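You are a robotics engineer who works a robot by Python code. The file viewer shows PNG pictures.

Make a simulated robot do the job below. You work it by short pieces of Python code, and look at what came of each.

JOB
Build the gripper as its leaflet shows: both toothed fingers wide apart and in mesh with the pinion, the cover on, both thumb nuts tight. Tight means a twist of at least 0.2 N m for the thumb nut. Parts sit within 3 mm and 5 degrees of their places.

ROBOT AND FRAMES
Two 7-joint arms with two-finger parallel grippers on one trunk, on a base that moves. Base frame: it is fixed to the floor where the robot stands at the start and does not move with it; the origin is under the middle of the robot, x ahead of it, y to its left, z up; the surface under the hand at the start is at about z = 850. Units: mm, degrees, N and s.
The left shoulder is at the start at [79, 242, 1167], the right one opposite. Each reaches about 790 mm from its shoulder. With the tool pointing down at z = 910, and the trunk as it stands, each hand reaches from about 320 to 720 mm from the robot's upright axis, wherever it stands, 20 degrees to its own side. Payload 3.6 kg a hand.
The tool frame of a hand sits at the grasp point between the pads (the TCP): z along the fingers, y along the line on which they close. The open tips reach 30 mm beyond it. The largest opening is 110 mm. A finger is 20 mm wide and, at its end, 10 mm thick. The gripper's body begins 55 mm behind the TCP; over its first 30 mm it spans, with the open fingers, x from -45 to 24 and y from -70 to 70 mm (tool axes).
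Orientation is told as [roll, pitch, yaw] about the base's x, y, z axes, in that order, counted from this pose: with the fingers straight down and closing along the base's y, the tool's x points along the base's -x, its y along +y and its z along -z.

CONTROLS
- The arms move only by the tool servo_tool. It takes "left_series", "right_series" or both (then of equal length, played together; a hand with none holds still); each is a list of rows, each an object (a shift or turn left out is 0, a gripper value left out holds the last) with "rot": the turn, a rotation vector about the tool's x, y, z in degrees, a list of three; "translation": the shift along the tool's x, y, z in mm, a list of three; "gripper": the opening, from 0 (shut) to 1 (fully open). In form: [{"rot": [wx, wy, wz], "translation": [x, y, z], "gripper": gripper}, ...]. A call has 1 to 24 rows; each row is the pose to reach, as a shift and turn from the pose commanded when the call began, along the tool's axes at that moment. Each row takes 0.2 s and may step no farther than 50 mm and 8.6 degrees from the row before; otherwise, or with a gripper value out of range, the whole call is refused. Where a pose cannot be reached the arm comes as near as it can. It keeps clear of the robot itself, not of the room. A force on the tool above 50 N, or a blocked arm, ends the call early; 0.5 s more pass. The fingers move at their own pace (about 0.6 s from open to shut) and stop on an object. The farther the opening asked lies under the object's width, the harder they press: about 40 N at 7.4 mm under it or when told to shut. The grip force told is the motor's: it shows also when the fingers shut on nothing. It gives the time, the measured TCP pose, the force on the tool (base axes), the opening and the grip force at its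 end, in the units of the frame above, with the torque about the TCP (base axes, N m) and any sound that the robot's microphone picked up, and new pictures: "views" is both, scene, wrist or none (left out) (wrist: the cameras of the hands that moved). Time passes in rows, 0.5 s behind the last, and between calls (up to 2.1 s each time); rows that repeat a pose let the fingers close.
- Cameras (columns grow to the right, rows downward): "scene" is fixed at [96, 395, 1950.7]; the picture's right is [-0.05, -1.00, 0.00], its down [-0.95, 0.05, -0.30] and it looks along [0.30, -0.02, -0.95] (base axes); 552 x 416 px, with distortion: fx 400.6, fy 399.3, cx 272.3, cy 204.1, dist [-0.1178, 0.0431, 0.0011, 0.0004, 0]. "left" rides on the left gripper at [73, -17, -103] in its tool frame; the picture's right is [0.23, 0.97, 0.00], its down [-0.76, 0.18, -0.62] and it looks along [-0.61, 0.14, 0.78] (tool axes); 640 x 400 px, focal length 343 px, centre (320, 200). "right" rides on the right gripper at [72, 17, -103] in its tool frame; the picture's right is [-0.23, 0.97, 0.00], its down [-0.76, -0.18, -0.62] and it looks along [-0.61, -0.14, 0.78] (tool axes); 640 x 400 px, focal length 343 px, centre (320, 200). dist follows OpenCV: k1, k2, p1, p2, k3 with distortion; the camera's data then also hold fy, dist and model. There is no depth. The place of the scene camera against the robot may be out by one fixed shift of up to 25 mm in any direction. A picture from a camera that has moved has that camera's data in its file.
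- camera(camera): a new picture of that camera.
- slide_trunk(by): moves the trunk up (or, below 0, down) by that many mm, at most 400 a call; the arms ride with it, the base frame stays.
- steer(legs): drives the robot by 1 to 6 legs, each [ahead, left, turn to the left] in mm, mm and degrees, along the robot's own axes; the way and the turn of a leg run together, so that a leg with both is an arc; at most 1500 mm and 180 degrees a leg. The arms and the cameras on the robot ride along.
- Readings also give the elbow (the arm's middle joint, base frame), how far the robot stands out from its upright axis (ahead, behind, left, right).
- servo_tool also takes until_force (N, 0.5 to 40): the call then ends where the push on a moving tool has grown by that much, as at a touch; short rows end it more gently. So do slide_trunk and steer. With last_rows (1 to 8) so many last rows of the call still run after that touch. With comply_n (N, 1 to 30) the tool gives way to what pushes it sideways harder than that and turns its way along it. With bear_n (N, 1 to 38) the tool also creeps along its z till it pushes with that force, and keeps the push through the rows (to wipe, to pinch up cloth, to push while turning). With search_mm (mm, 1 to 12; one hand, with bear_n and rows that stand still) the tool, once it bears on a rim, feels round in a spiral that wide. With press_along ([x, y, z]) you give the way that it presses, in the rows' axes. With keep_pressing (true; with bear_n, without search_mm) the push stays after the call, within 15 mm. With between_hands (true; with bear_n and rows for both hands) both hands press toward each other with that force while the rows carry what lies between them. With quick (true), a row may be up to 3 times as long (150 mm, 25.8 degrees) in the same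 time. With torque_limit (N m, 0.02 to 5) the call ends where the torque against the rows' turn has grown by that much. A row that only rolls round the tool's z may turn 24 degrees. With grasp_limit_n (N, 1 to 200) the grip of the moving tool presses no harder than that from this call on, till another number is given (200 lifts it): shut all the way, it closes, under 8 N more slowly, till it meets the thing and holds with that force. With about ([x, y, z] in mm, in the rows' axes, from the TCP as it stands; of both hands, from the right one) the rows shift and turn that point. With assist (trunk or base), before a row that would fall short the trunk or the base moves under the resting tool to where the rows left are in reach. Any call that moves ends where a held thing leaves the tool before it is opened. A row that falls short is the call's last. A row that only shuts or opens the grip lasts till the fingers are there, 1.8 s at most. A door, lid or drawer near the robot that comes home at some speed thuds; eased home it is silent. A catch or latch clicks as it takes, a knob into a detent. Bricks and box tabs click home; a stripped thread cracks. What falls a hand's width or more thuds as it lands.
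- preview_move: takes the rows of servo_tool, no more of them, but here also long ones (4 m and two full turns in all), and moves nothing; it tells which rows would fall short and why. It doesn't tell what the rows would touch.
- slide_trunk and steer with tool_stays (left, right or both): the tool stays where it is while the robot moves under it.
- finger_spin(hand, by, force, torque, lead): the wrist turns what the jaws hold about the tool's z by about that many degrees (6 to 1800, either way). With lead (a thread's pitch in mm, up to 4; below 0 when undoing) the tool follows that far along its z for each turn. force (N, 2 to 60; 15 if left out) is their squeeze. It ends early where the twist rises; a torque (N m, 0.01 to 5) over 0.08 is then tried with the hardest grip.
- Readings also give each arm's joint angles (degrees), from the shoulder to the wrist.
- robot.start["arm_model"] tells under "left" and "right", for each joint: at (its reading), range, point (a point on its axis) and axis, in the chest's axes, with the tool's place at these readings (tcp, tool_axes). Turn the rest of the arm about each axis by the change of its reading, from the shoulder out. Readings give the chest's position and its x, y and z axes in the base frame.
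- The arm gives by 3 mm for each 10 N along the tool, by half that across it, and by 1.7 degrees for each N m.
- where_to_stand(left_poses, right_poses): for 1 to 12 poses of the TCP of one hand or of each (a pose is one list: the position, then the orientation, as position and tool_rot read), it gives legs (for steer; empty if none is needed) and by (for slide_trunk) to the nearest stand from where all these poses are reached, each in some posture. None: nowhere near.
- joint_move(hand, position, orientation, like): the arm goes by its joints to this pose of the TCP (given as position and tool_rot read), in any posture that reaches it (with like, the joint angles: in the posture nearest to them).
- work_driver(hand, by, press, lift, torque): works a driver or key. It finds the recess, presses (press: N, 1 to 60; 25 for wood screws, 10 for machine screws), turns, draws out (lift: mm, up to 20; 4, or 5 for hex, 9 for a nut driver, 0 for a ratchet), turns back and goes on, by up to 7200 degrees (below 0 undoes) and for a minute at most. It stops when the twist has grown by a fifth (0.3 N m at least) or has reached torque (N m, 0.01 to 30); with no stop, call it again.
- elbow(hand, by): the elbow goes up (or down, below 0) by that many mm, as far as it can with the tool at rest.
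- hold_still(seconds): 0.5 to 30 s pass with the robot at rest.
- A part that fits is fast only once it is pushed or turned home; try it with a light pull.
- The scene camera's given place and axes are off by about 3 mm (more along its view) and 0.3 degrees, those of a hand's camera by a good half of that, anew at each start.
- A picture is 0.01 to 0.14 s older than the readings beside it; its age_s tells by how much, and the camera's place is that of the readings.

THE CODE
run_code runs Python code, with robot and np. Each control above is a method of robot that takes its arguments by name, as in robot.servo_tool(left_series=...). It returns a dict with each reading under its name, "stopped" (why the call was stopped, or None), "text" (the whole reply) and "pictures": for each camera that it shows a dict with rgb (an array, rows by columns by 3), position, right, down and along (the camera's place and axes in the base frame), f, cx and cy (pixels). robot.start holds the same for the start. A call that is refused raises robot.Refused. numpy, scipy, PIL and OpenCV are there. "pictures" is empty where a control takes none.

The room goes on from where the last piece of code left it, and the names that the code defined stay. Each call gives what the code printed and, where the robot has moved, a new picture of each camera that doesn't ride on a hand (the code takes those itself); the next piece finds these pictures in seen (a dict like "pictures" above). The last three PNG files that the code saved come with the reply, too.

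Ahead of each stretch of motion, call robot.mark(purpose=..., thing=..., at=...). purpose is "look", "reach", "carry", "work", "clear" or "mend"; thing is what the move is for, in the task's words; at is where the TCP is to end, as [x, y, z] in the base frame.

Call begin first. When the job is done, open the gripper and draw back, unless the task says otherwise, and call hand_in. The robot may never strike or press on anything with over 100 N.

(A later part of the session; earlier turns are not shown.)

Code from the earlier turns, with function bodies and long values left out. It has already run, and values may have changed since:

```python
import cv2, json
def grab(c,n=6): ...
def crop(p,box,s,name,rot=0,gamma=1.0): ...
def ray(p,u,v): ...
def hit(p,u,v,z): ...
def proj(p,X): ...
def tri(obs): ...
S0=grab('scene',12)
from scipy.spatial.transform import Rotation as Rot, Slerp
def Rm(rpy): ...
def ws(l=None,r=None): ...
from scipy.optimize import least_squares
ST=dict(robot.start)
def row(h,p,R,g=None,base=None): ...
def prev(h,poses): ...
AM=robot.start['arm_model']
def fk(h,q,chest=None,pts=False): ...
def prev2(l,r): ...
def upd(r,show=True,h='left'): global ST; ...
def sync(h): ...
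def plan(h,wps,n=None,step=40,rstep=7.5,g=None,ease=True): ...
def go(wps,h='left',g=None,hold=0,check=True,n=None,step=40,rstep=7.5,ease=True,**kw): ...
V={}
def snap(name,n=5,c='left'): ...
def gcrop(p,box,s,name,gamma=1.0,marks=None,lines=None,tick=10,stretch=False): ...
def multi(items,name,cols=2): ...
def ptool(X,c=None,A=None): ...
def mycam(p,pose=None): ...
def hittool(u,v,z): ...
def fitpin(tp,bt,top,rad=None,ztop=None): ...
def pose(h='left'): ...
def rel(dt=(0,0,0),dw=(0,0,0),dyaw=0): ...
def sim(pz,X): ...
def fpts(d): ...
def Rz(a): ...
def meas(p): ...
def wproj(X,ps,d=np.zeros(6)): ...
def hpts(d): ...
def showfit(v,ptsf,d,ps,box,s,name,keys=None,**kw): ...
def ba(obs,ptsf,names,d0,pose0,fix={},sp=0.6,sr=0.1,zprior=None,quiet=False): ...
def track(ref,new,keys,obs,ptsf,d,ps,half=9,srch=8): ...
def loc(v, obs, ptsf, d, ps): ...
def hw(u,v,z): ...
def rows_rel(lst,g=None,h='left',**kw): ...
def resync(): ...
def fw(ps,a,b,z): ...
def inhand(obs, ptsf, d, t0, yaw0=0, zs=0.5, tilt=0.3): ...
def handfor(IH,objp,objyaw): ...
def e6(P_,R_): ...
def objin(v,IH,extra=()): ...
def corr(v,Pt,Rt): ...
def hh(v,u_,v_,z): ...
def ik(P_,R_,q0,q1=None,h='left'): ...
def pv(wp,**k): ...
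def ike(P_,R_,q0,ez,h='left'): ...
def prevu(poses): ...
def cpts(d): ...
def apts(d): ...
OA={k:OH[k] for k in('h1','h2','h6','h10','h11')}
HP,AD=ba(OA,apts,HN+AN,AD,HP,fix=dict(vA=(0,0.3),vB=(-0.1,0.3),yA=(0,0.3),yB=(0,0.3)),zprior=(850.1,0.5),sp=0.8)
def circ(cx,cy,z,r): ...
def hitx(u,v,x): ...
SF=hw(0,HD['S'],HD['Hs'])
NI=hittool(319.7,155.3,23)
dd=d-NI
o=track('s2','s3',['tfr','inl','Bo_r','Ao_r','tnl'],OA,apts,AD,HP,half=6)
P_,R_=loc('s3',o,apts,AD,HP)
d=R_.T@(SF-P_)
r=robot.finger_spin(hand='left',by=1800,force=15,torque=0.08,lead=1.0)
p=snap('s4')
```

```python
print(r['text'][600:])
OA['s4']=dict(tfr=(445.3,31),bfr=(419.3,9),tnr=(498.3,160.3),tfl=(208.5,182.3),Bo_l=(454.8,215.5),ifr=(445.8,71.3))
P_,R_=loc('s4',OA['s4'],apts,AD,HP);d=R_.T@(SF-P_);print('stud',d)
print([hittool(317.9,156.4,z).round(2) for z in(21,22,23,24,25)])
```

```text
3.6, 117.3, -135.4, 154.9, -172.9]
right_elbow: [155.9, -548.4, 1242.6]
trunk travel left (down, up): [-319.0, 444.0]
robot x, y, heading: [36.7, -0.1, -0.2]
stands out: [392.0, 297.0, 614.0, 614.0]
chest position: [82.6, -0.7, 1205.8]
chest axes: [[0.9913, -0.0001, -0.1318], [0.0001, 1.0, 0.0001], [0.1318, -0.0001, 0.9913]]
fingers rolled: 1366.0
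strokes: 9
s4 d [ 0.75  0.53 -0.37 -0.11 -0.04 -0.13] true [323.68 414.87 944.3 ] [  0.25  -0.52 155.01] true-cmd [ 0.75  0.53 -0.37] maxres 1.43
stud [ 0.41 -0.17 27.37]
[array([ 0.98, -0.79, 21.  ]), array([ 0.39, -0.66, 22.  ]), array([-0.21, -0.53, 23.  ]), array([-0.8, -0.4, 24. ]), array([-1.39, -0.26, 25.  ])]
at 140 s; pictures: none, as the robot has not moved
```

```python
r=rows_rel([(0,0,0,-15),(0,0,0,-35),(0,0,0,-50),(0,0,0,-50),(0,0,0,-50)],g=[38,38,38,38,0],grasp_limit_n=200)
p=snap('s5')
r=rows_rel([(0,0,0,a) for a in np.arange(1,25)*1.0],torque_limit=0.3)
p=snap('s6')
k=dict(gamma=0.8,stretch=True,tick=20)
multi([(V['s5'],(130,0,520,260),3,k),(V['s6'],(130,0,520,260),3,k)],'a.png',1)
```

```text
stop None t 141.1 {'position': [322.9, 415.5, 943.4], 'tool_rot': [-0.1, -0.5, -154.8], 'wrist_force': [-0.4, 0.1, -0.6], 'mean force': [0.11, -0.48, -0.05], 'torque': [-0.05, 0.03, 0.04], 'grip_width': 25.0, 'grip_force': 40.2, 'joint angles': [6.4, 113.6, -30.0, 133.7, 104.1, -60.7, -100.3]}
{"left joints allow a turn about the tool's z of": [70.0, -300.0]}
s5 cam in cmd frame [  73.51  -18.59 -103.29] tcp-cmd [-0.03  1.16 -1.26]
stop None t 146.3 {'position': [323.4, 415.3, 943.4], 'tool_rot': [0.0, -0.5, -178.9], 'wrist_force': [2.5, -1.3, 0.1], 'torque': [0.01, -0.03, 0.05], 'grip_width': 25.0, 'grip_force': 39.9, 'joint angles': [8.4, 112.1, -30.9, 133.9, 103.9, -63.0, -123.4]}
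{"left joints allow a turn about the tool's z of": [50.0, -320.0]}
s6 cam in cmd frame [  72.43  -17.92 -103.29] tcp-cmd [ 0.47  0.96 -1.26]
at 146 s; pictures: scene, a.png
```

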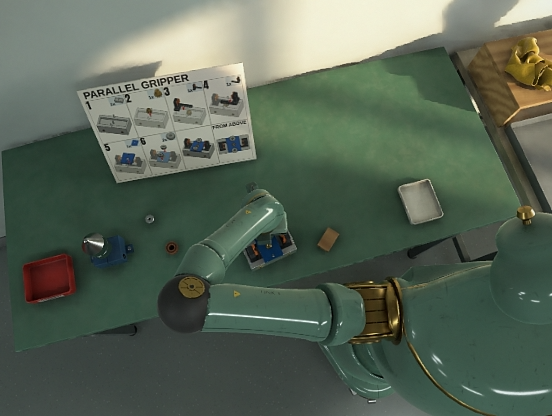

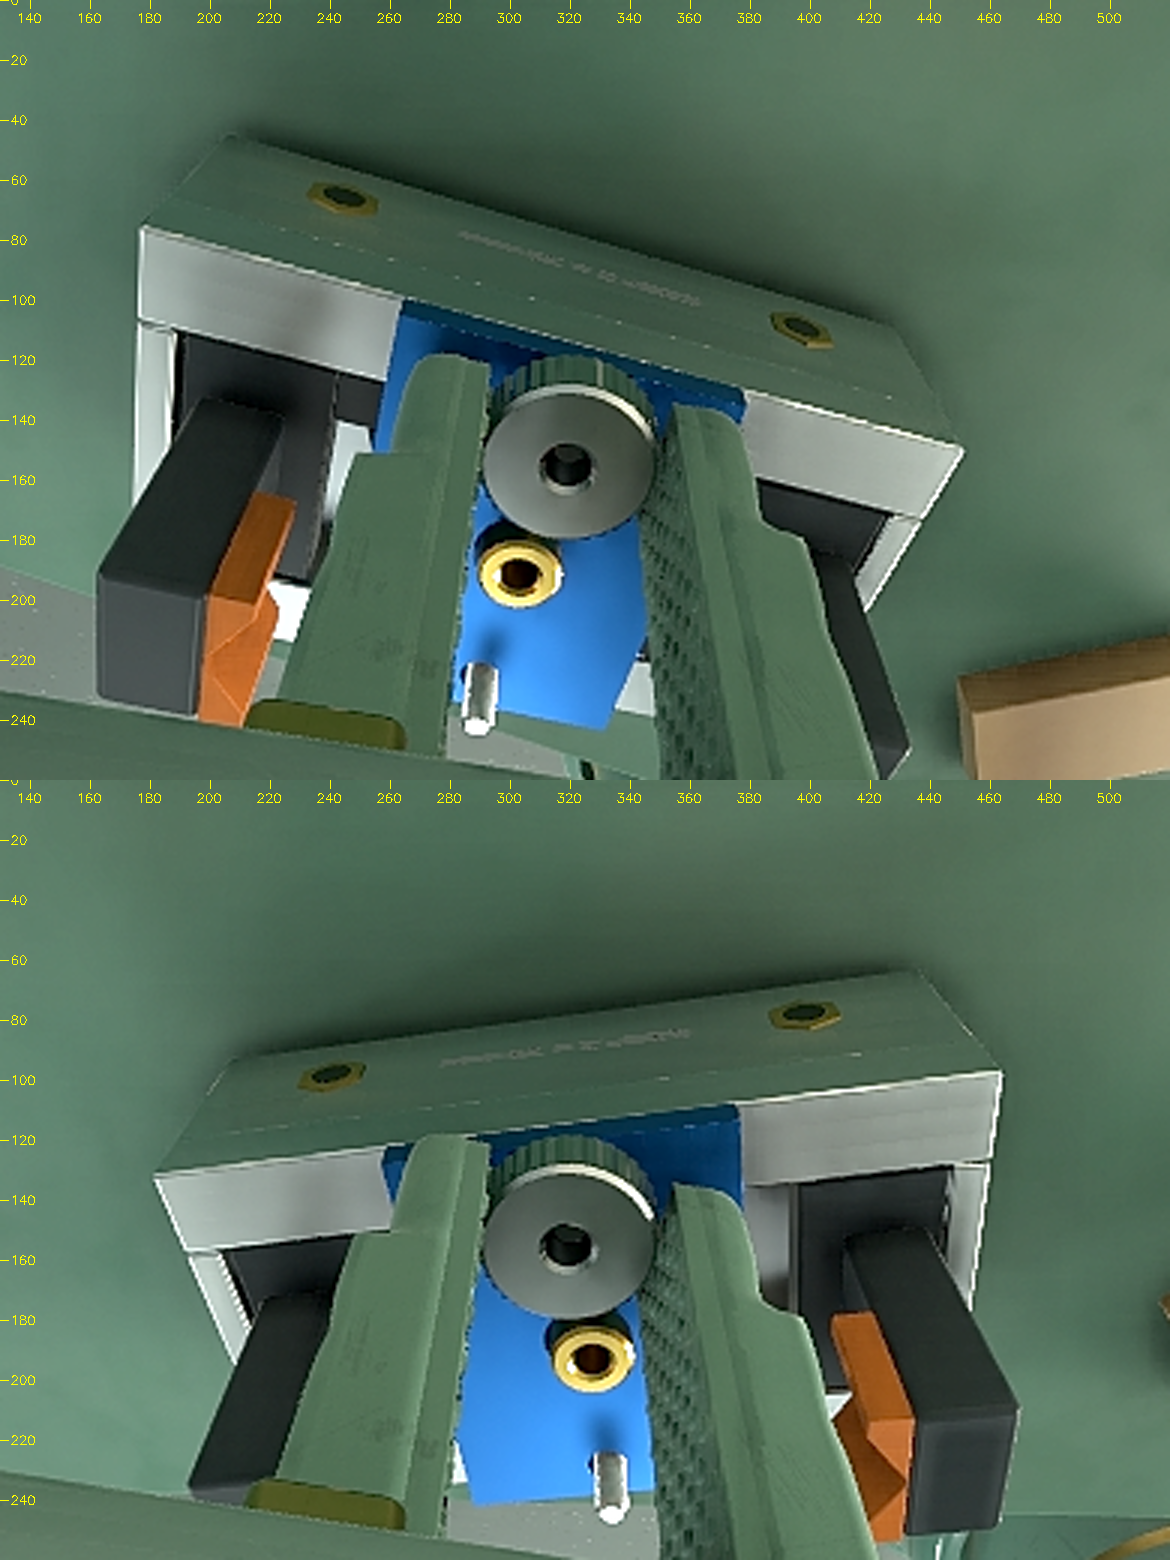

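```python
r=robot.finger_spin(hand='left',by=1080,force=15,torque=0.08,lead=1.0);upd(r);resync()
print(r['text'][-250:])
p=snap('s7');showfit('s7',apts,AD,HP,(130,0,520,260),4,'a.png',keys=['tfr','tfl','tnr','tnl','bfr','bfl','snt'],gamma=0.8,stretch=True,tick=20)
```

```text
stop the twist at the wrist rose to the torque asked for t 160.1 {'position': [324.0, 415.2, 943.9], 'tool_rot': [-0.7, 0.0, -62.3], 'wrist_force': [0.7, 0.3, -0.4], 'mean force': [-0.13, 0.52, 0.53], 'torque': [0.0, 0.02, 0.01], 'grip_width': 39.8, 'grip_force': 0.0, 'joint angles': [-3.3, 121.7, -26.0, 133.6, 104.0, -49.2, -11.1]}
{'fingers rolled': 58.0, 'strokes': 3}
resync [324.41 414.99 944.12  -0.62  -0.   -62.32]
ds out: [392.0, 297.0, 590.0, 614.0]
chest position: [82.7, -0.5, 1205.8]
chest axes: [[0.9913, -0.0001, -0.1319], [0.0001, 1.0, 0.0], [0.1319, 0.0, 0.9913]]
fingers rolled: 58.0
strokes: 3
stopped: the twist at the wrist rose to the torque asked for
s7 cam in cmd frame [  72.23  -16.54 -103.52] tcp-cmd [-0.41  0.21 -0.22]
{'tfr': [295.2, 229.7], 'tnr': [167.5, 197.9], 'bfr': [299.6, 182.8], 'snt': [178.6, 108.8]}
at 160 s; pictures: scene, a.png
```

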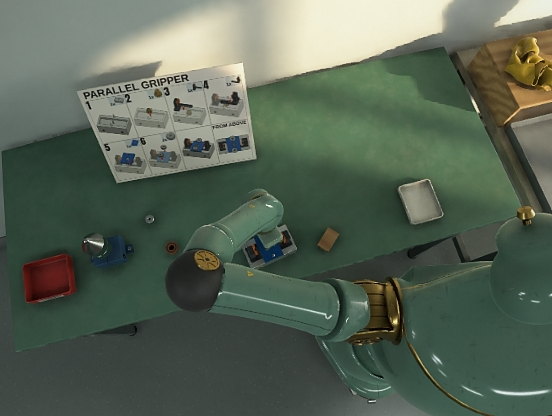

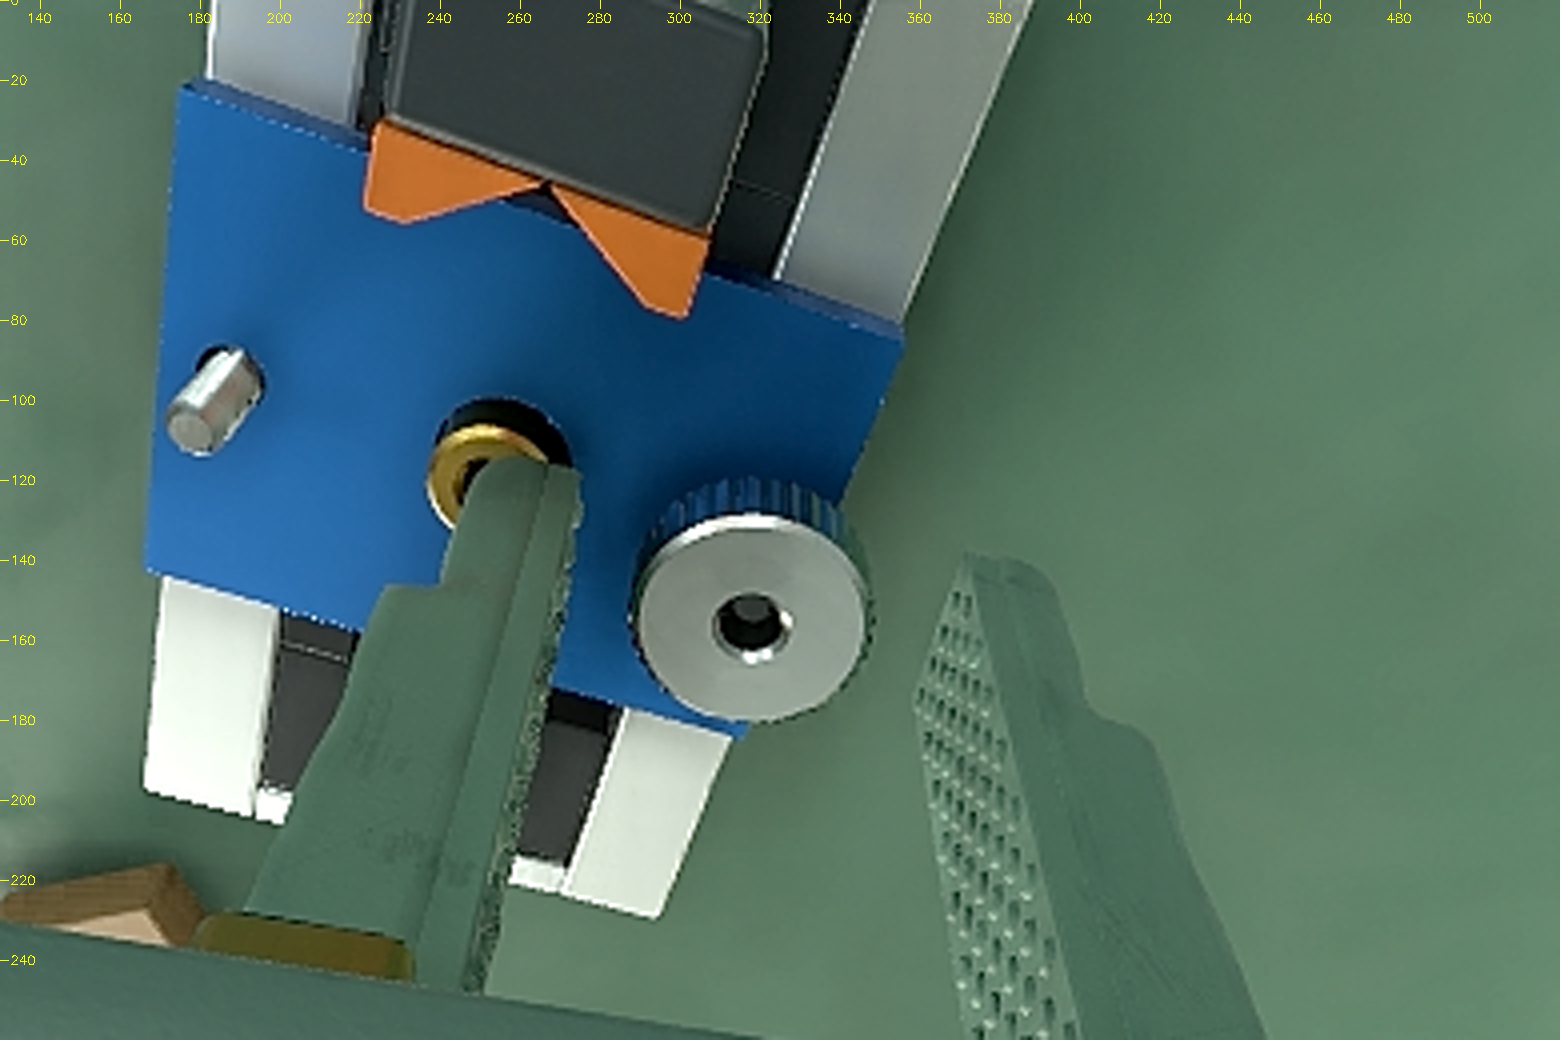

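```python
r=rows_rel([(0,-0.3,0,0)],g=0,grasp_limit_n=200)
p=snap('s8')
r=rows_rel([(0,0,0,a) for a in np.arange(1,25)*1.5],torque_limit=0.3)
p=snap('s9');showfit('s9',apts,AD,HP,(130,0,520,260),4,'a.png',keys=['tfr','tfl','tnr','tnl','bfr','bfl','snt'],gamma=0.8,stretch=True,tick=20)
```

```text
stop None t 160.7 {'position': [323.5, 415.4, 945.0], 'tool_rot': [-0.8, 0.0, -62.3], 'wrist_force': [-0.3, -0.2, -0.7], 'torque': [0.01, 0.0, -0.03], 'grip_width': 24.3, 'grip_force': 40.1, 'joint angles': [-3.1, 121.7, -26.1, 133.6, 104.2, -49.3, -11.3]}
{"left joints allow a turn about the tool's z of": [160.0, -210.0]}
s8 cam in cmd frame [  72.55  -16.64 -103.81] tcp-cmd [-0.64  0.55  0.88]
stop stopped in row 17 (left hand): the torque grew by the amount asked; the commanded pose is now the measured one t 167.4 {'position': [323.8, 415.2, 945.0], 'tool_rot': [-0.4, -0.2, -85.5], 'wrist_force': [0.1, 0.3, 0.7], 'torque': [0.0, 0.06, -0.18], 'grip_width': 24.3, 'grip_force': 40.4, 'joint angles': [-0.8, 119.4, -26.9, 133.6, 103.9, -52.3, -33.4]}
{"left joints allow a turn about the tool's z of": [140.0, -230.0], 'stopped in row 17 (left hand)': 'the torque grew by the amount asked; the commanded pose is now the measured one'}
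resync [323.88 415.6  944.13  -0.39  -0.21 -85.5 ]
s9 cam in cmd frame [  73.    -16.68 -102.43] tcp-cmd [-0.08 -0.4   0.87]
{'tfr': [340.2, 231.0], 'tnr': [219.4, 237.4], 'bfr': [337.4, 183.8], 'snt': [186.4, 161.1]}
at 167 s; pictures: scene, a.png
```

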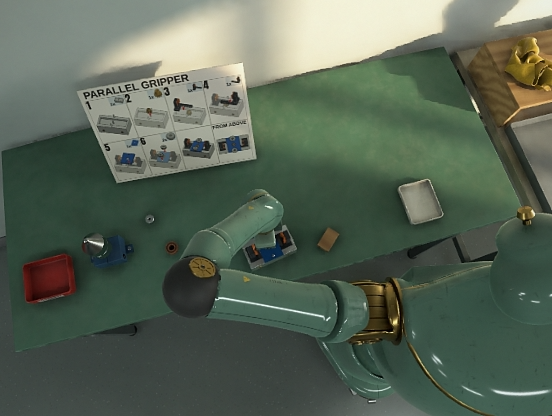

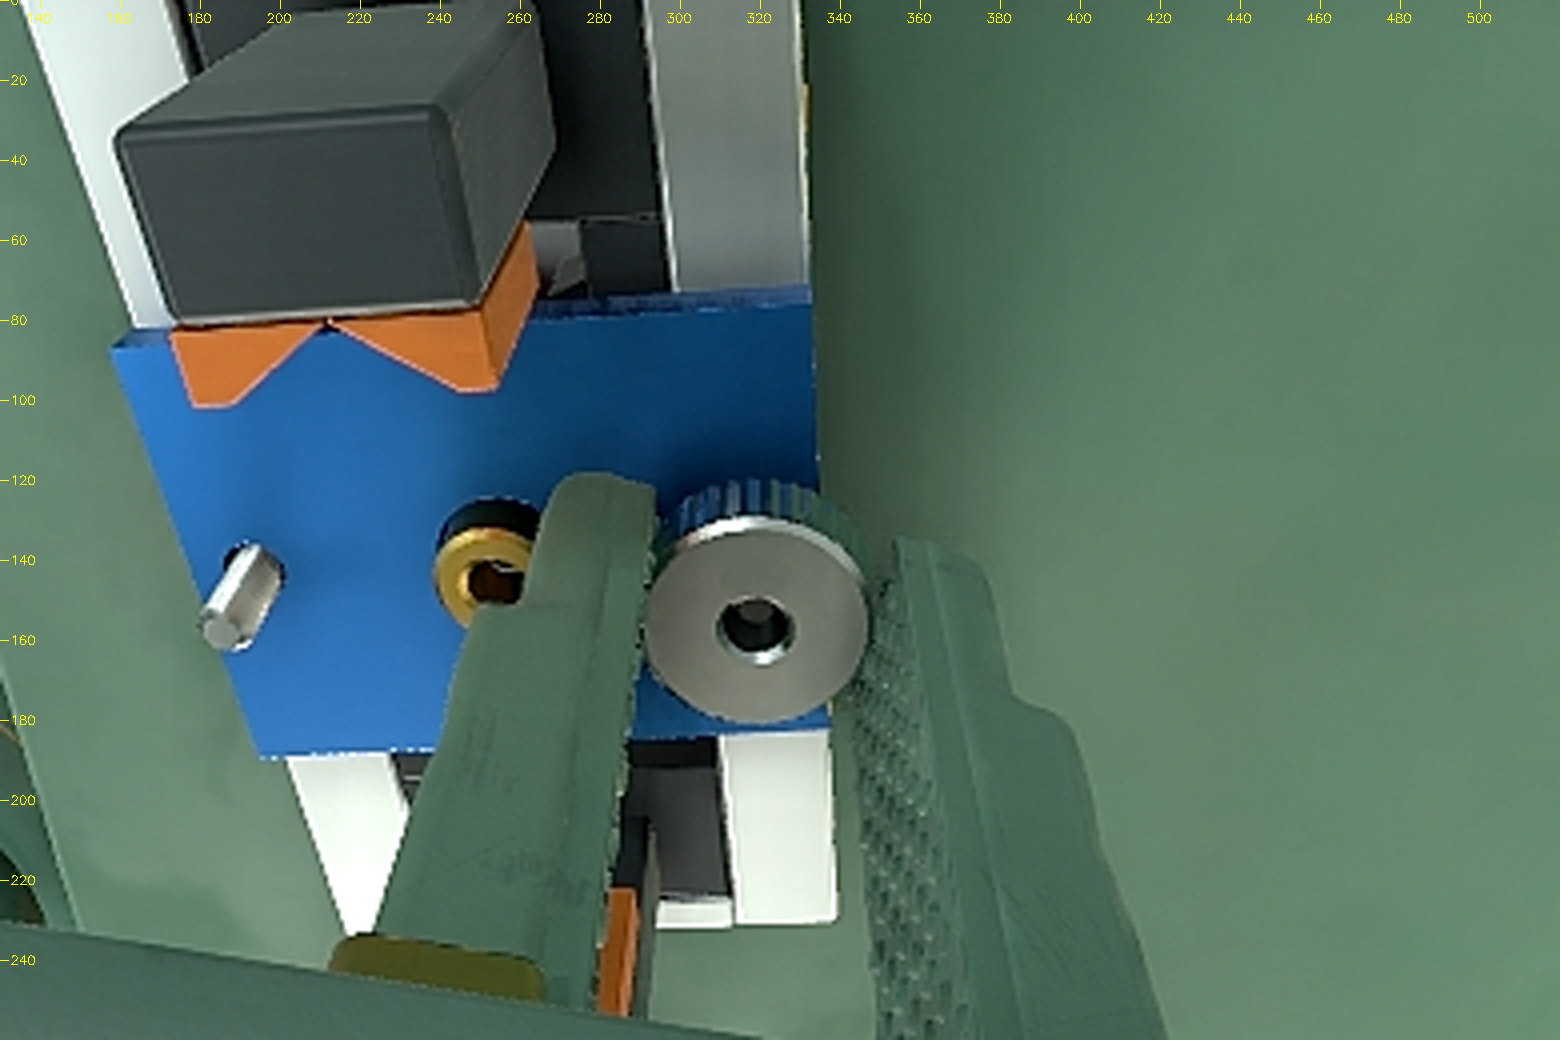

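```python
r=rows_rel([(0,0,0,a) for a in (1,2,3,3.6,4)])
p=snap('s10');showfit('s10',apts,AD,HP,(130,0,520,260),4,'a.png',keys=['tfr','tfl','tnr','tnl','bfr','bfl','snt'],gamma=0.8,stretch=True,tick=20)
```

```text
stop None t 168.6 {'position': [324.0, 415.1, 945.0], 'tool_rot': [-0.4, -0.3, -88.4], 'wrist_force': [0.8, -0.7, 1.3], 'torque': [0.02, -0.03, 0.35], 'grip_width': 24.3, 'grip_force': 40.2, 'joint angles': [-0.5, 119.1, -27.0, 133.7, 103.8, -52.6, -36.0]}
{"left joints allow a turn about the tool's z of": [140.0, -230.0]}
s10 cam in cmd frame [  71.22  -18.44 -103.65] tcp-cmd [ 0.12 -0.5   0.87]
{'tfr': [346.7, 228.6], 'tnr': [227.3, 239.7], 'bfr': [343.0, 181.7], 'snt': [189.7, 165.3]}
at 169 s; pictures: scene, a.png
```

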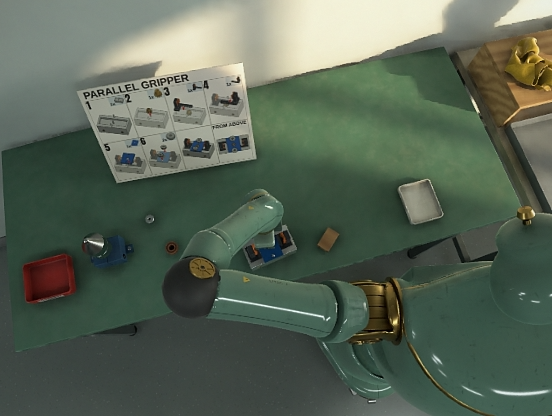

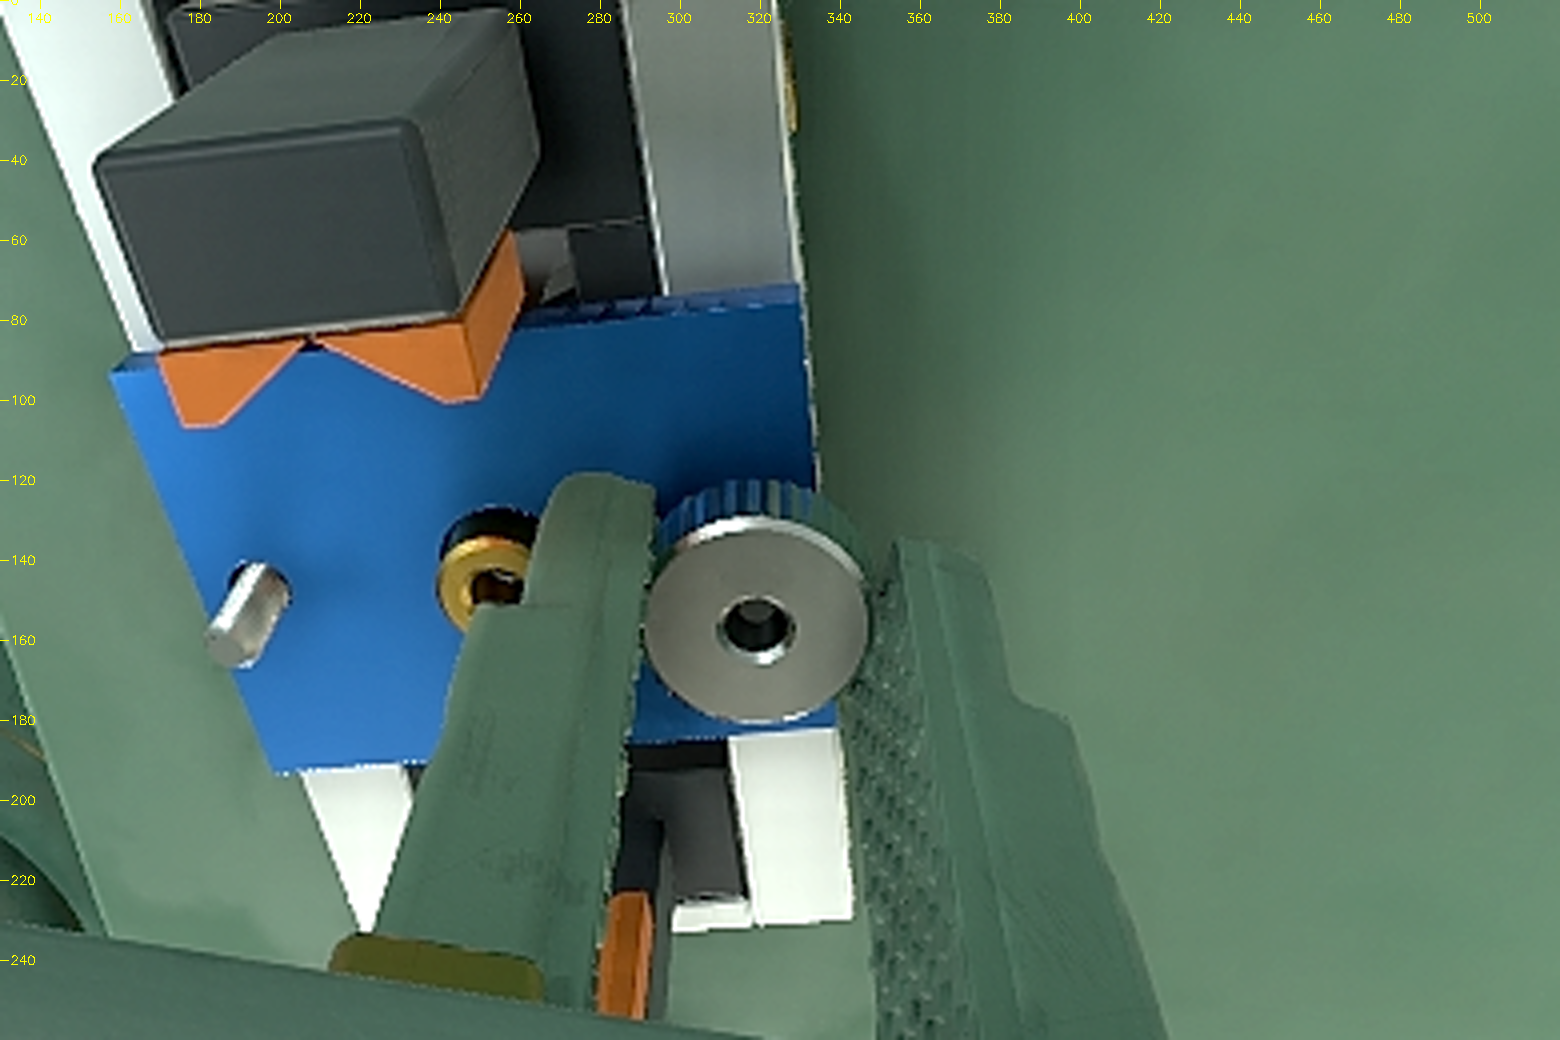

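```python
robot.mark(purpose='clear',thing='thumb nut',at=[SF[0],SF[1],990])
r=rows_rel([(0,0,0,0),(0,0,-8),(0,0,-26),(0,0,-46)],g=36)
p=snap('s11');showfit('s11',apts,AD,HP,(170,0,390,240),6.5,'a.png',keys=['tfr','tfl','tnr','tnl','snt','Ao_l','Ao_r','Bp_br','Bp_bl','ifr','inr'],gamma=0.8,stretch=True)
N2=np.array([396.84,738.28,867.3])
print('jack',hit(S0,93,244,1000),hit(S0,113,252,900))
wp=[[350,490,992,0,0,-58],[390,705,945,0,0,10],[N2[0],N2[1],910,0,0,20]]
print(pv(wp,rstep=8.2));print(prev('left',wp+[[N2[0],N2[1],888,0,0,20]]))
```

```text
stop None t 170.2 {'position': [324.5, 414.6, 988.3], 'tool_rot': [-0.2, -0.1, -88.9], 'wrist_force': [0.3, 0.8, 0.1], 'torque': [0.02, 0.01, 0.0], 'grip_width': 36.3, 'grip_force': 0.0, 'joint angles': [7.4, 125.6, -28.3, 135.5, 115.5, -54.5, -42.7]}
{"left joints allow a turn about the tool's z of": [140.0, -240.0]}
s11 cam in cmd frame [  69.73  -18.35 -103.05] tcp-cmd [ 0.32 -1.2  -1.83]
{'tfr': [343.4, 183.4], 'tnr': [241.1, 194.8], 'snt': [213.7, 120.7], 'Ao_l': [267.0, 56.8], 'Ao_r': [210.7, 65.1], 'Bp_br': [302.8, 221.8], 'Bp_bl': [263.2, 225.9], 'ifr': [321.5, 178.9], 'inr': [259.0, 186.0]}
jack [ 315.82  827.38 1000.  ] [314.31 814.9  900.  ]
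15 every row is in reach
every row is in reach
at 170 s; pictures: scene, a.png
```

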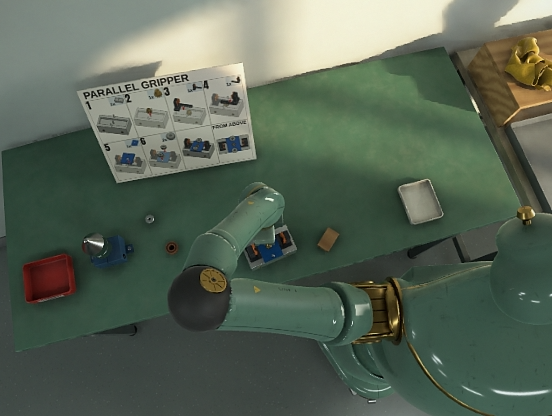

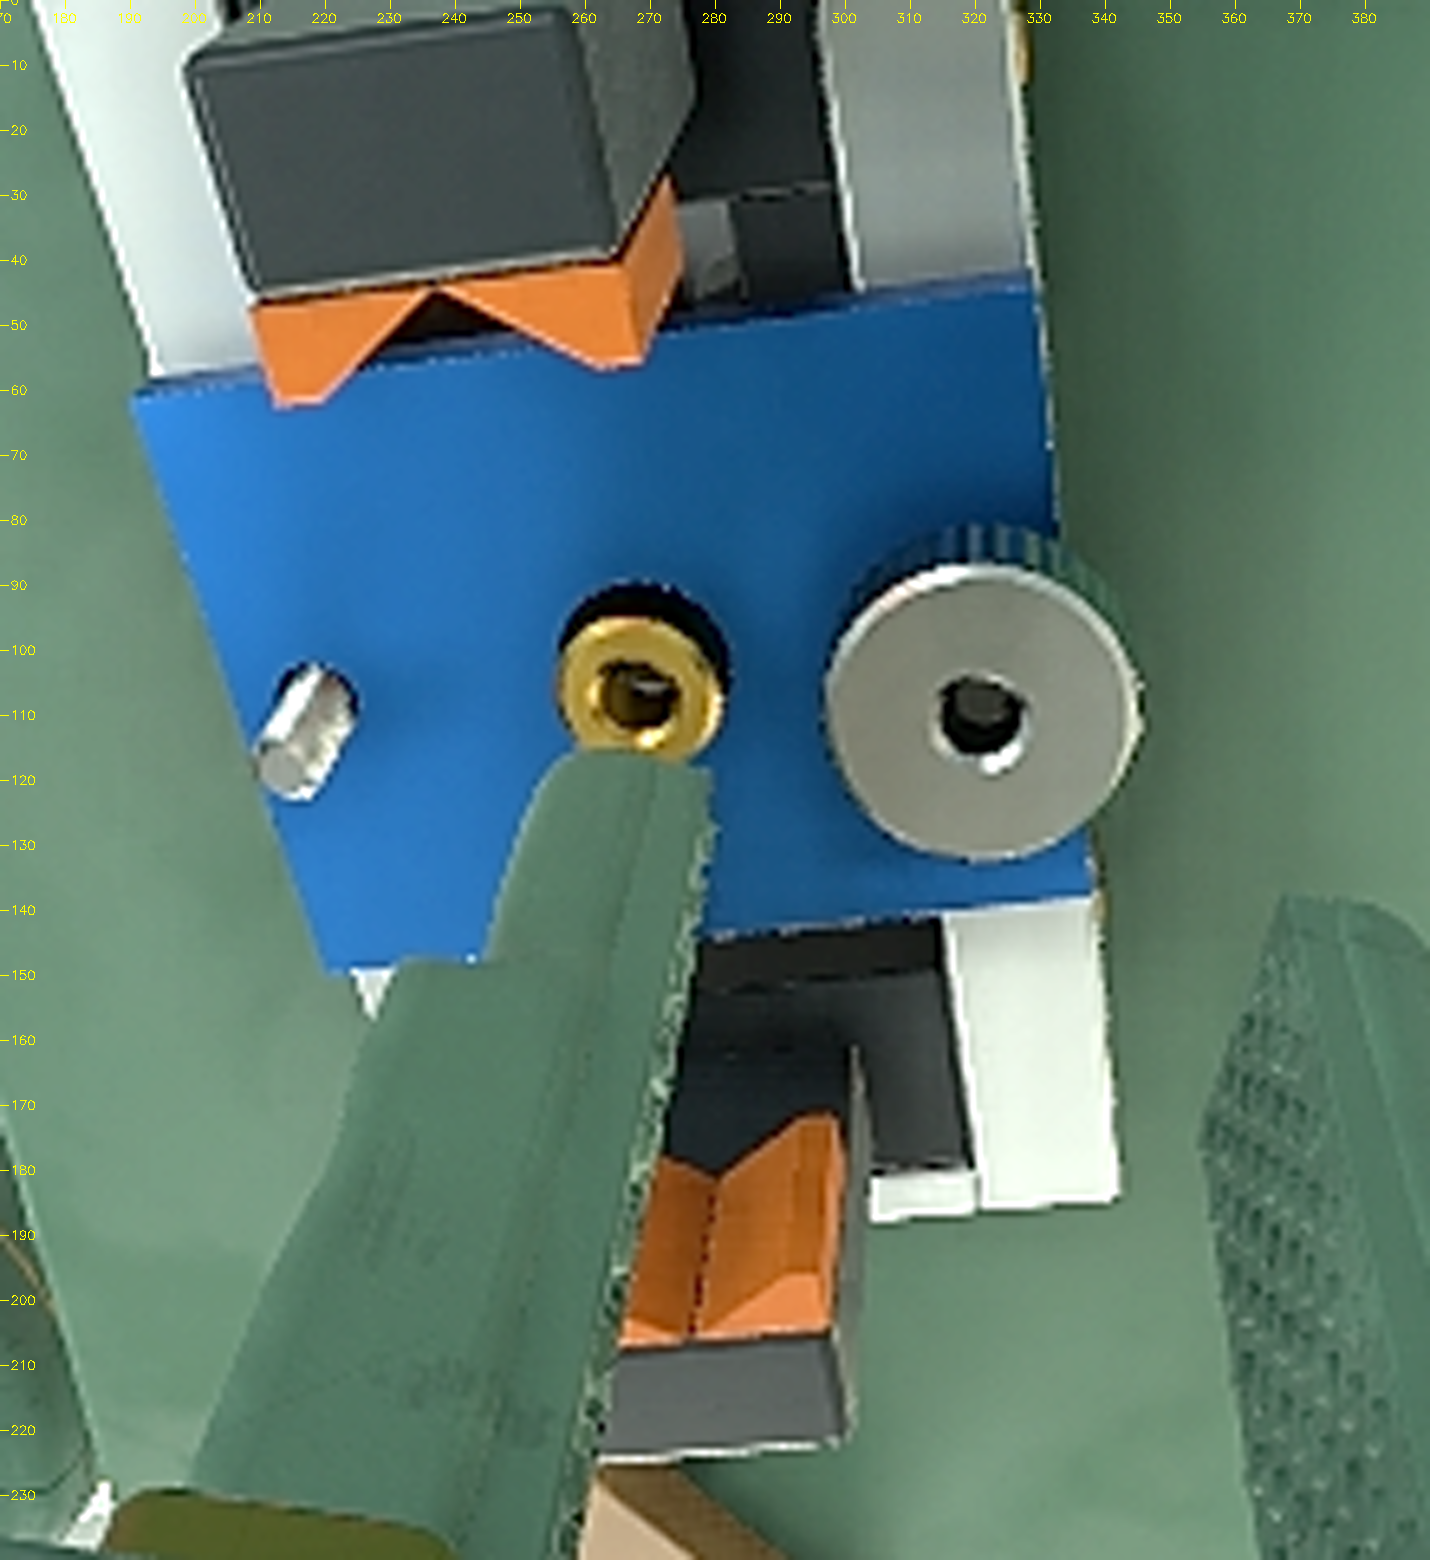

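```python
OA['s11']=dict(tfr=(342.4,184.6),snt=(213.5,118.8),Ao_l=(268.8,56.2),Ao_r=(212.2,63),Bp_br=(301,222.3),Bp_bl=(261.7,225.2),ifr=(320.5,179.7))
HP0=HP.copy();HP,_=ba({'s11':OA['s11']},apts,[],AD,HP,zprior=(850.3,0.2))
print('nut1 top',[hh('s11',321.2,111.3,z) for z in(70,71,72)])
robot.mark(purpose='reach',thing='second thumb nut',at=[N2[0],N2[1],890])
r=go([[348,490,992,0,0,-66],[390,705,945,0,0,-16],[N2[0],N2[1],909,0,0,-10]],g=42)
p=snap('m1');gcrop(p,(270,85,370,175),12,'b.png',stretch=True)
```

```text
pose [296.51 404.47 850.34 -69.2 ] +- [0.62 0.63 0.19 0.15]
{}
s11 d [ 0.   -0.   -0.37  0.02  0.09  0.  ] true-cmd [-0.17 -1.53 -1.21] rms 0.26 {}
nut1 top [array([ 0.94, 29.72, 70.  ]), array([ 0.49, 29.78, 71.  ]), array([ 0.05, 29.83, 72.  ])]
stop None t 173.2 {'position': [392.2, 738.5, 907.6], 'tool_rot': [-0.1, 0.0, -9.5], 'wrist_force': [0.2, 0.0, 0.0], 'torque': [-0.02, 0.03, -0.01], 'grip_width': 42.2, 'grip_force': 0.1, 'joint angles': [-66.3, 110.9, 17.1, 39.5, 163.9, -73.9, -36.4]}
{"left joints allow a turn about the tool's z of": [130.0, -200.0]}
m1 cam in cmd frame [  76.39  -17.92 -100.9 ] tcp-cmd [-4.64  0.22 -1.4 ]
at 173 s; pictures: scene, b.png
```

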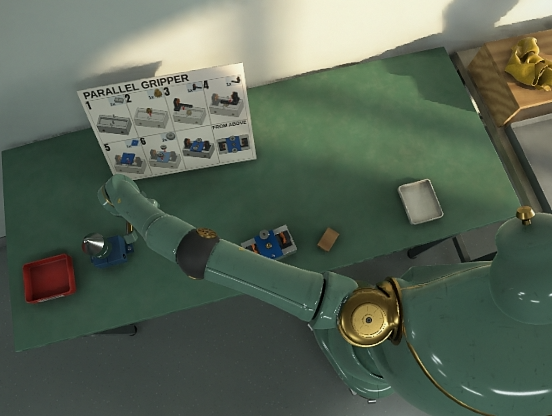

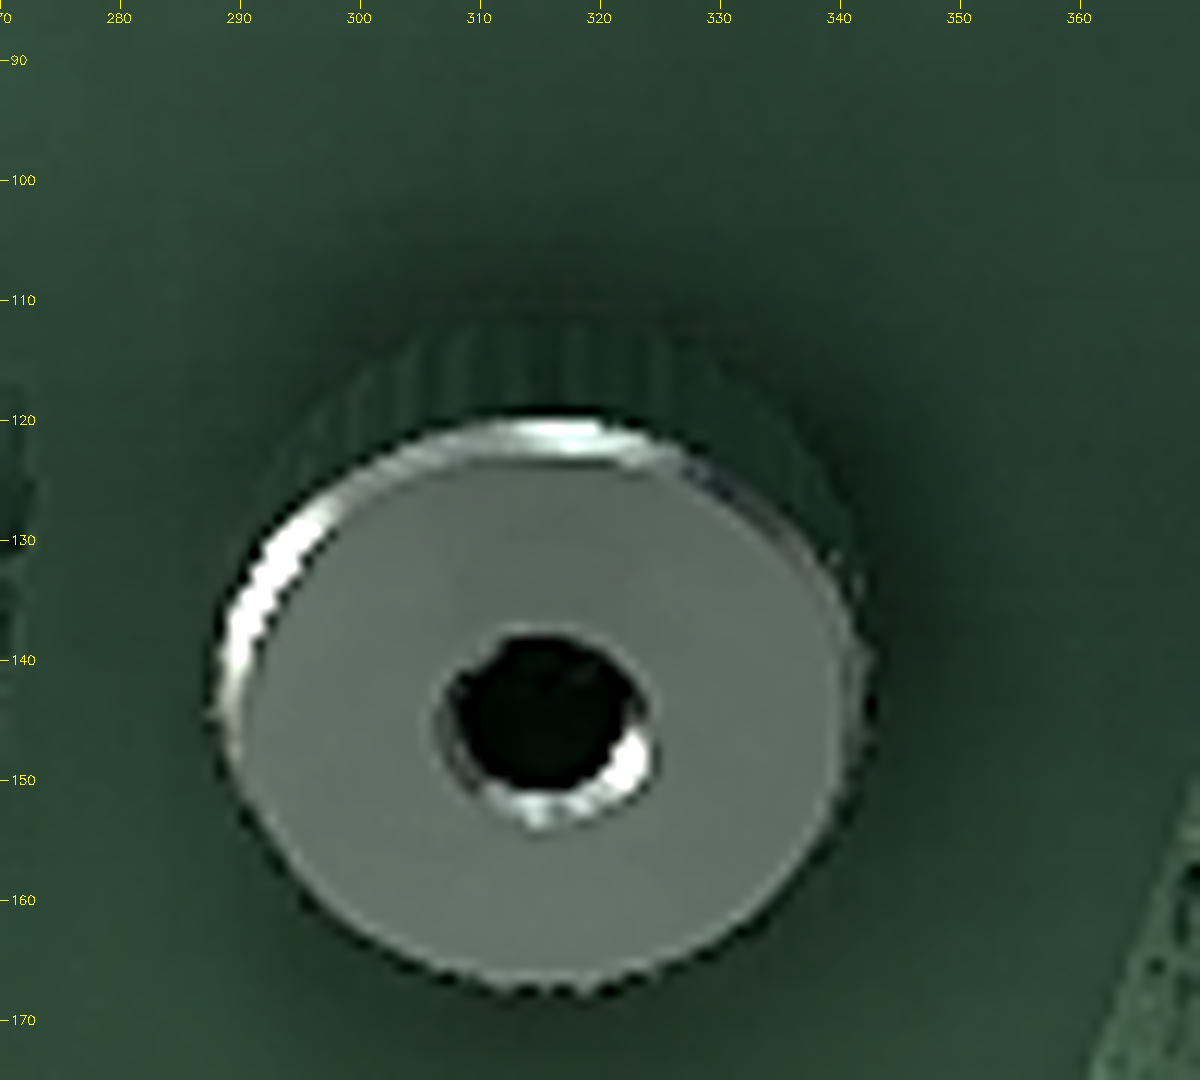

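```python
P_,R_=meas(V['m1']);d=hittool(315.3,145.8,P_[2]-867.4);print(P_,d)
t=rel((d[0]*0.85,d[1]*0.85,d[2]-22.5));t[3:5]=[0.1,0];print(t,pv([t],step=9))
r=go([t],step=9,g=38)
p=snap('m2');gcrop(p,(270,105,370,195),12,'b.png',stretch=True);print(meas(p)[0])
```

```text
[393.38 738.34 907.46] [-4.96 -0.76 40.06]
[400.88 736.91 891.44   0.1    0.   -10.  ] 4 left hand would fall short: row 2, 3, 4 (row 2: joint 1, 5 at its end (1 is at the shoulder); short by 7.0 mm and 0.0 degrees; another posture of the arm reaches the last
Traceback (most recent call last):
  File "code70", line 4, in <module>
    r=go([t],step=9,g=38)
  File "code8", line 28, in go
    assert 'every row' in t,t
           ^^^^^^^^^^^^^^^^
AssertionError: left hand would fall short: row 2, 3, 4 (row 2: joint 1, 5 at its end (1 is at the shoulder); short by 7.0 mm and 0.0 degrees; another posture of the arm reaches the last pose; with assist the robot looks for a place from which the rows are in reach)
at 173 s; pictures: scene
```

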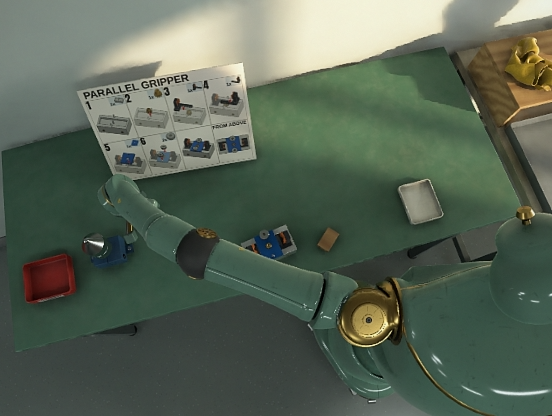

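```python
rng=np.array(AM['left']['range']);q0=np.clip(ST['left_joint angles'],rng[:,0]+1e-3,rng[:,1]-1e-3)
Pn=P_+R_@d;print('nut',Pn,'fk',fk('left',ST['left_joint angles'])[0],ST['chest position'],ST['left_elbow'])
def chest(dz):
    cp=np.array(ST['chest position'])+[-0.31*dz,0,dz];ca=Rot.from_euler('y',-0.0495*dz,degrees=True).as_matrix()@np.array(ST['chest axes']).T;return cp,ca
def ikb(P1,R1,ch,q0):
    s=least_squares(lambda q:np.r_[fk('left',q,ch)[0]-P1,10*Rot.from_matrix(fk('left',q,ch)[1]@R1.T).as_rotvec(degrees=True),0.01*(q-q0)],q0,bounds=(rng[:,0],rng[:,1]));return s.x.round(1),s.fun[:3].round(1)
for dz in(0,-17,-35,15):
    print(dz,ikb(Pn+[0,0,22.5],Rm([0,0,-10]),chest(dz),q0))
qq=q0.copy();ez0=fk('left',q0,pts=True)[2][3][2]
for dz in(0,5,10,15,20,-10,-30,-60):
    qq,e=ike(P_,R_,q0,ez0+dz);print(dz,qq.round(0),round(e,2),fk('left',qq,pts=True)[2][3].round(0))
for tt in([398,736.8,890,0,0,-10],[397,737,890,0,0,-10],[398,736.8,890,0,-1,-10],[398,736.8,890,0,-2,-10]): print(tt,pv([tt],step=9))
```

```text
nut [398.12 736.72 867.4 ] fk [391.71 737.52 908.75] [82.6, -0.4, 1205.8] [224.0, 528.6, 1206.1]
0 (array([-66. , 111.4,  14.4,  42.7, 164. , -69.3, -37.3]), array([-5.1, -7.2,  4.3]))
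-17 (array([-66. , 111. ,  17.4,  39.4, 164. , -73.7, -36.8]), array([-0., -0.,  0.]))
-35 (array([-55.6, 108.9,  13.5,  43.6, 158.9, -75.1, -33.8]), array([ 0.,  0., -0.]))
15 (array([-66. , 111.7,  11.8,  45.5, 164. , -65.7, -37.7]), array([-10. , -13.5,   9.2]))
0 [-67. 114.  10.  38. 172. -73. -40.] 0.0 [ 234.  525. 1211.]
5 [-66. 118.  -3.  38. 186. -71. -45.] 0.0 [ 248.  518. 1216.]
10 [-67. 121. -14.  39. 199. -70. -50.] 0.32 [ 260.  511. 1219.]
15 [-66. 121. -14.  39. 199. -69. -50.] 0.77 [ 260.  511. 1221.]
20 [-65. 122. -15.  40. 199. -68. -51.] 1.2 [ 260.  511. 1223.]
-10 [-71. 109.  29.  38. 157. -77. -34.] 0.0 [ 219.  531. 1201.]
-30 [-89. 104.  66.  38. 138. -84. -27.] 0.0 [ 203.  537. 1181.]
-60 [-121.  105.  122.   38.  117.  -95.  -20.] 0.0 [ 194.  536. 1151.]
[398, 736.8, 890, 0, 0, -10] 4 left hand would fall short: row 2, 3, 4 (row 2: joint 1, 5 at its end (1 is at the shoulder); short by 7.0 mm and 0.0 degrees; another posture of the arm reaches the last
[397, 737, 890, 0, 0, -10] 4 left hand would fall short: row 2, 3, 4 (row 2: joint 1, 5 at its end (1 is at the shoulder); short by 7.0 mm and 0.0 degrees; another posture of the arm reaches the last
[398, 736.8, 890, 0, -1, -10] 4 left hand would fall short: row 2, 3, 4 (row 2: joint 1, 5 at its end (1 is at the shoulder); short by 7.0 mm and 0.0 degrees; another posture of the arm reaches the last
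[398, 736.8, 890, 0, -2, -10] 4 left hand would fall short: row 2, 3, 4 (row 2: joint 1, 5 at its end (1 is at the shoulder); short by 7.0 mm and 1.0 degrees; another posture of the arm reaches the last
at 173 s; pictures: scene
```

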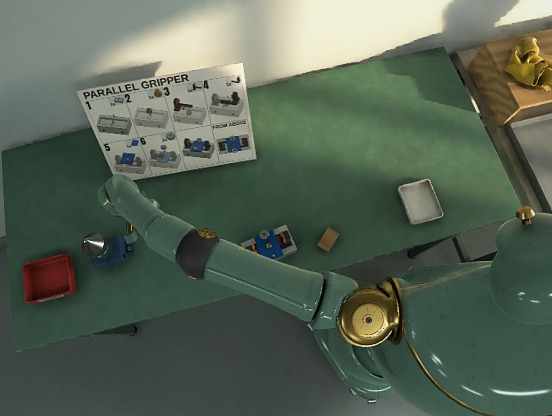

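```python
r=robot.slide_trunk(by=-35,tool_stays='left');upd(r);resync();print(r['chest position'])
p=snap('m1b')
def nutc(v,ref='m1',c0=(315.3,145.8)):
    g0=cv2.cvtColor(V[ref]['rgb'],cv2.COLOR_RGB2GRAY).astype(np.float32);g1=cv2.cvtColor(V[v]['rgb'],cv2.COLOR_RGB2GRAY).astype(np.float32)
    def cut(g,c,h,s=1): a=np.arange(-h*5,h*5+1)/5*s;m=np.stack(np.meshgrid(c[0]+a-.5,c[1]+a-.5),-1).astype(np.float32);return cv2.remap(g,m[...,0],m[...,1],cv2.INTER_CUBIC)
    I=cut(g1,(320,148),50);best=max((cv2.minMaxLoc(cv2.matchTemplate(I,cut(g0,c0,30,s),cv2.TM_CCOEFF_NORMED))[1::2]+(s,) for s in np.arange(0.86,1.1,0.01)))
    c=np.array([320,148])+np.array(best[1])/5-20;print('nut px',c,best);return c
P_,R_=meas(p);d=hittool(*nutc('m1b'),P_[2]-867.4);print(P_,d)
t=rel((d[0]*0.85,d[1]*0.85,d[2]-22.5));t[3:5]=[0,0];print(t)
assert np.hypot(d[0],d[1])<8
r=go([t],step=9,g=38)
p=snap('m2');gcrop(p,(270,105,370,195),12,'b.png',stretch=True);P_,R_=meas(p);print(P_,hittool(*nutc('m2'),P_[2]-867.4))
```

```text
stop None t 174.4 {'position': [393.5, 739.6, 907.6], 'tool_rot': [-0.1, -0.1, -9.6], 'wrist_force': [0.3, 0.3, 0.4], 'torque': [0.02, 0.04, -0.01], 'grip_width': 42.2, 'grip_force': 0.0, 'joint angles': [-48.3, 106.8, 12.0, 46.1, 153.9, -77.7, -30.6]}
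resync [393.87 739.25 906.9   -0.04  -0.09  -9.65]
[92.6, 0.6, 1172.6]
m1b cam in cmd frame [  72.18  -17.09 -102.6 ] tcp-cmd [-0.37  0.35  0.7 ]
nut px [313.8 144.6] (0.9665476083755493, (69, 83), np.float64(0.9900000000000001))
[393.87 739.25 906.9 ] [-4.18 -1.64 39.5 ]
[397.16 737.26 889.91   0.     0.    -9.65]
stop None t 175.3 {'position': [396.0, 737.8, 889.0], 'tool_rot': [-0.1, 0.0, -9.5], 'wrist_force': [0.3, -0.2, -0.3], 'torque': [0.03, 0.01, -0.01], 'grip_width': 38.1, 'grip_force': 0.0, 'joint angles': [-54.4, 106.9, 16.9, 44.8, 154.1, -76.3, -31.4]}
{"left joints allow a turn about the tool's z of": [140.0, -200.0]}
m2 cam in cmd frame [  73.4   -16.69 -102.89] tcp-cmd [-1.16  0.54 -0.91]
nut px [317.4 158.8] (0.7515823841094971, (87, 154), np.float64(0.93))
[396.37 737.53 889.37] [-0.79 -0.61 21.97]
at 175 s; pictures: scene, b.png
```

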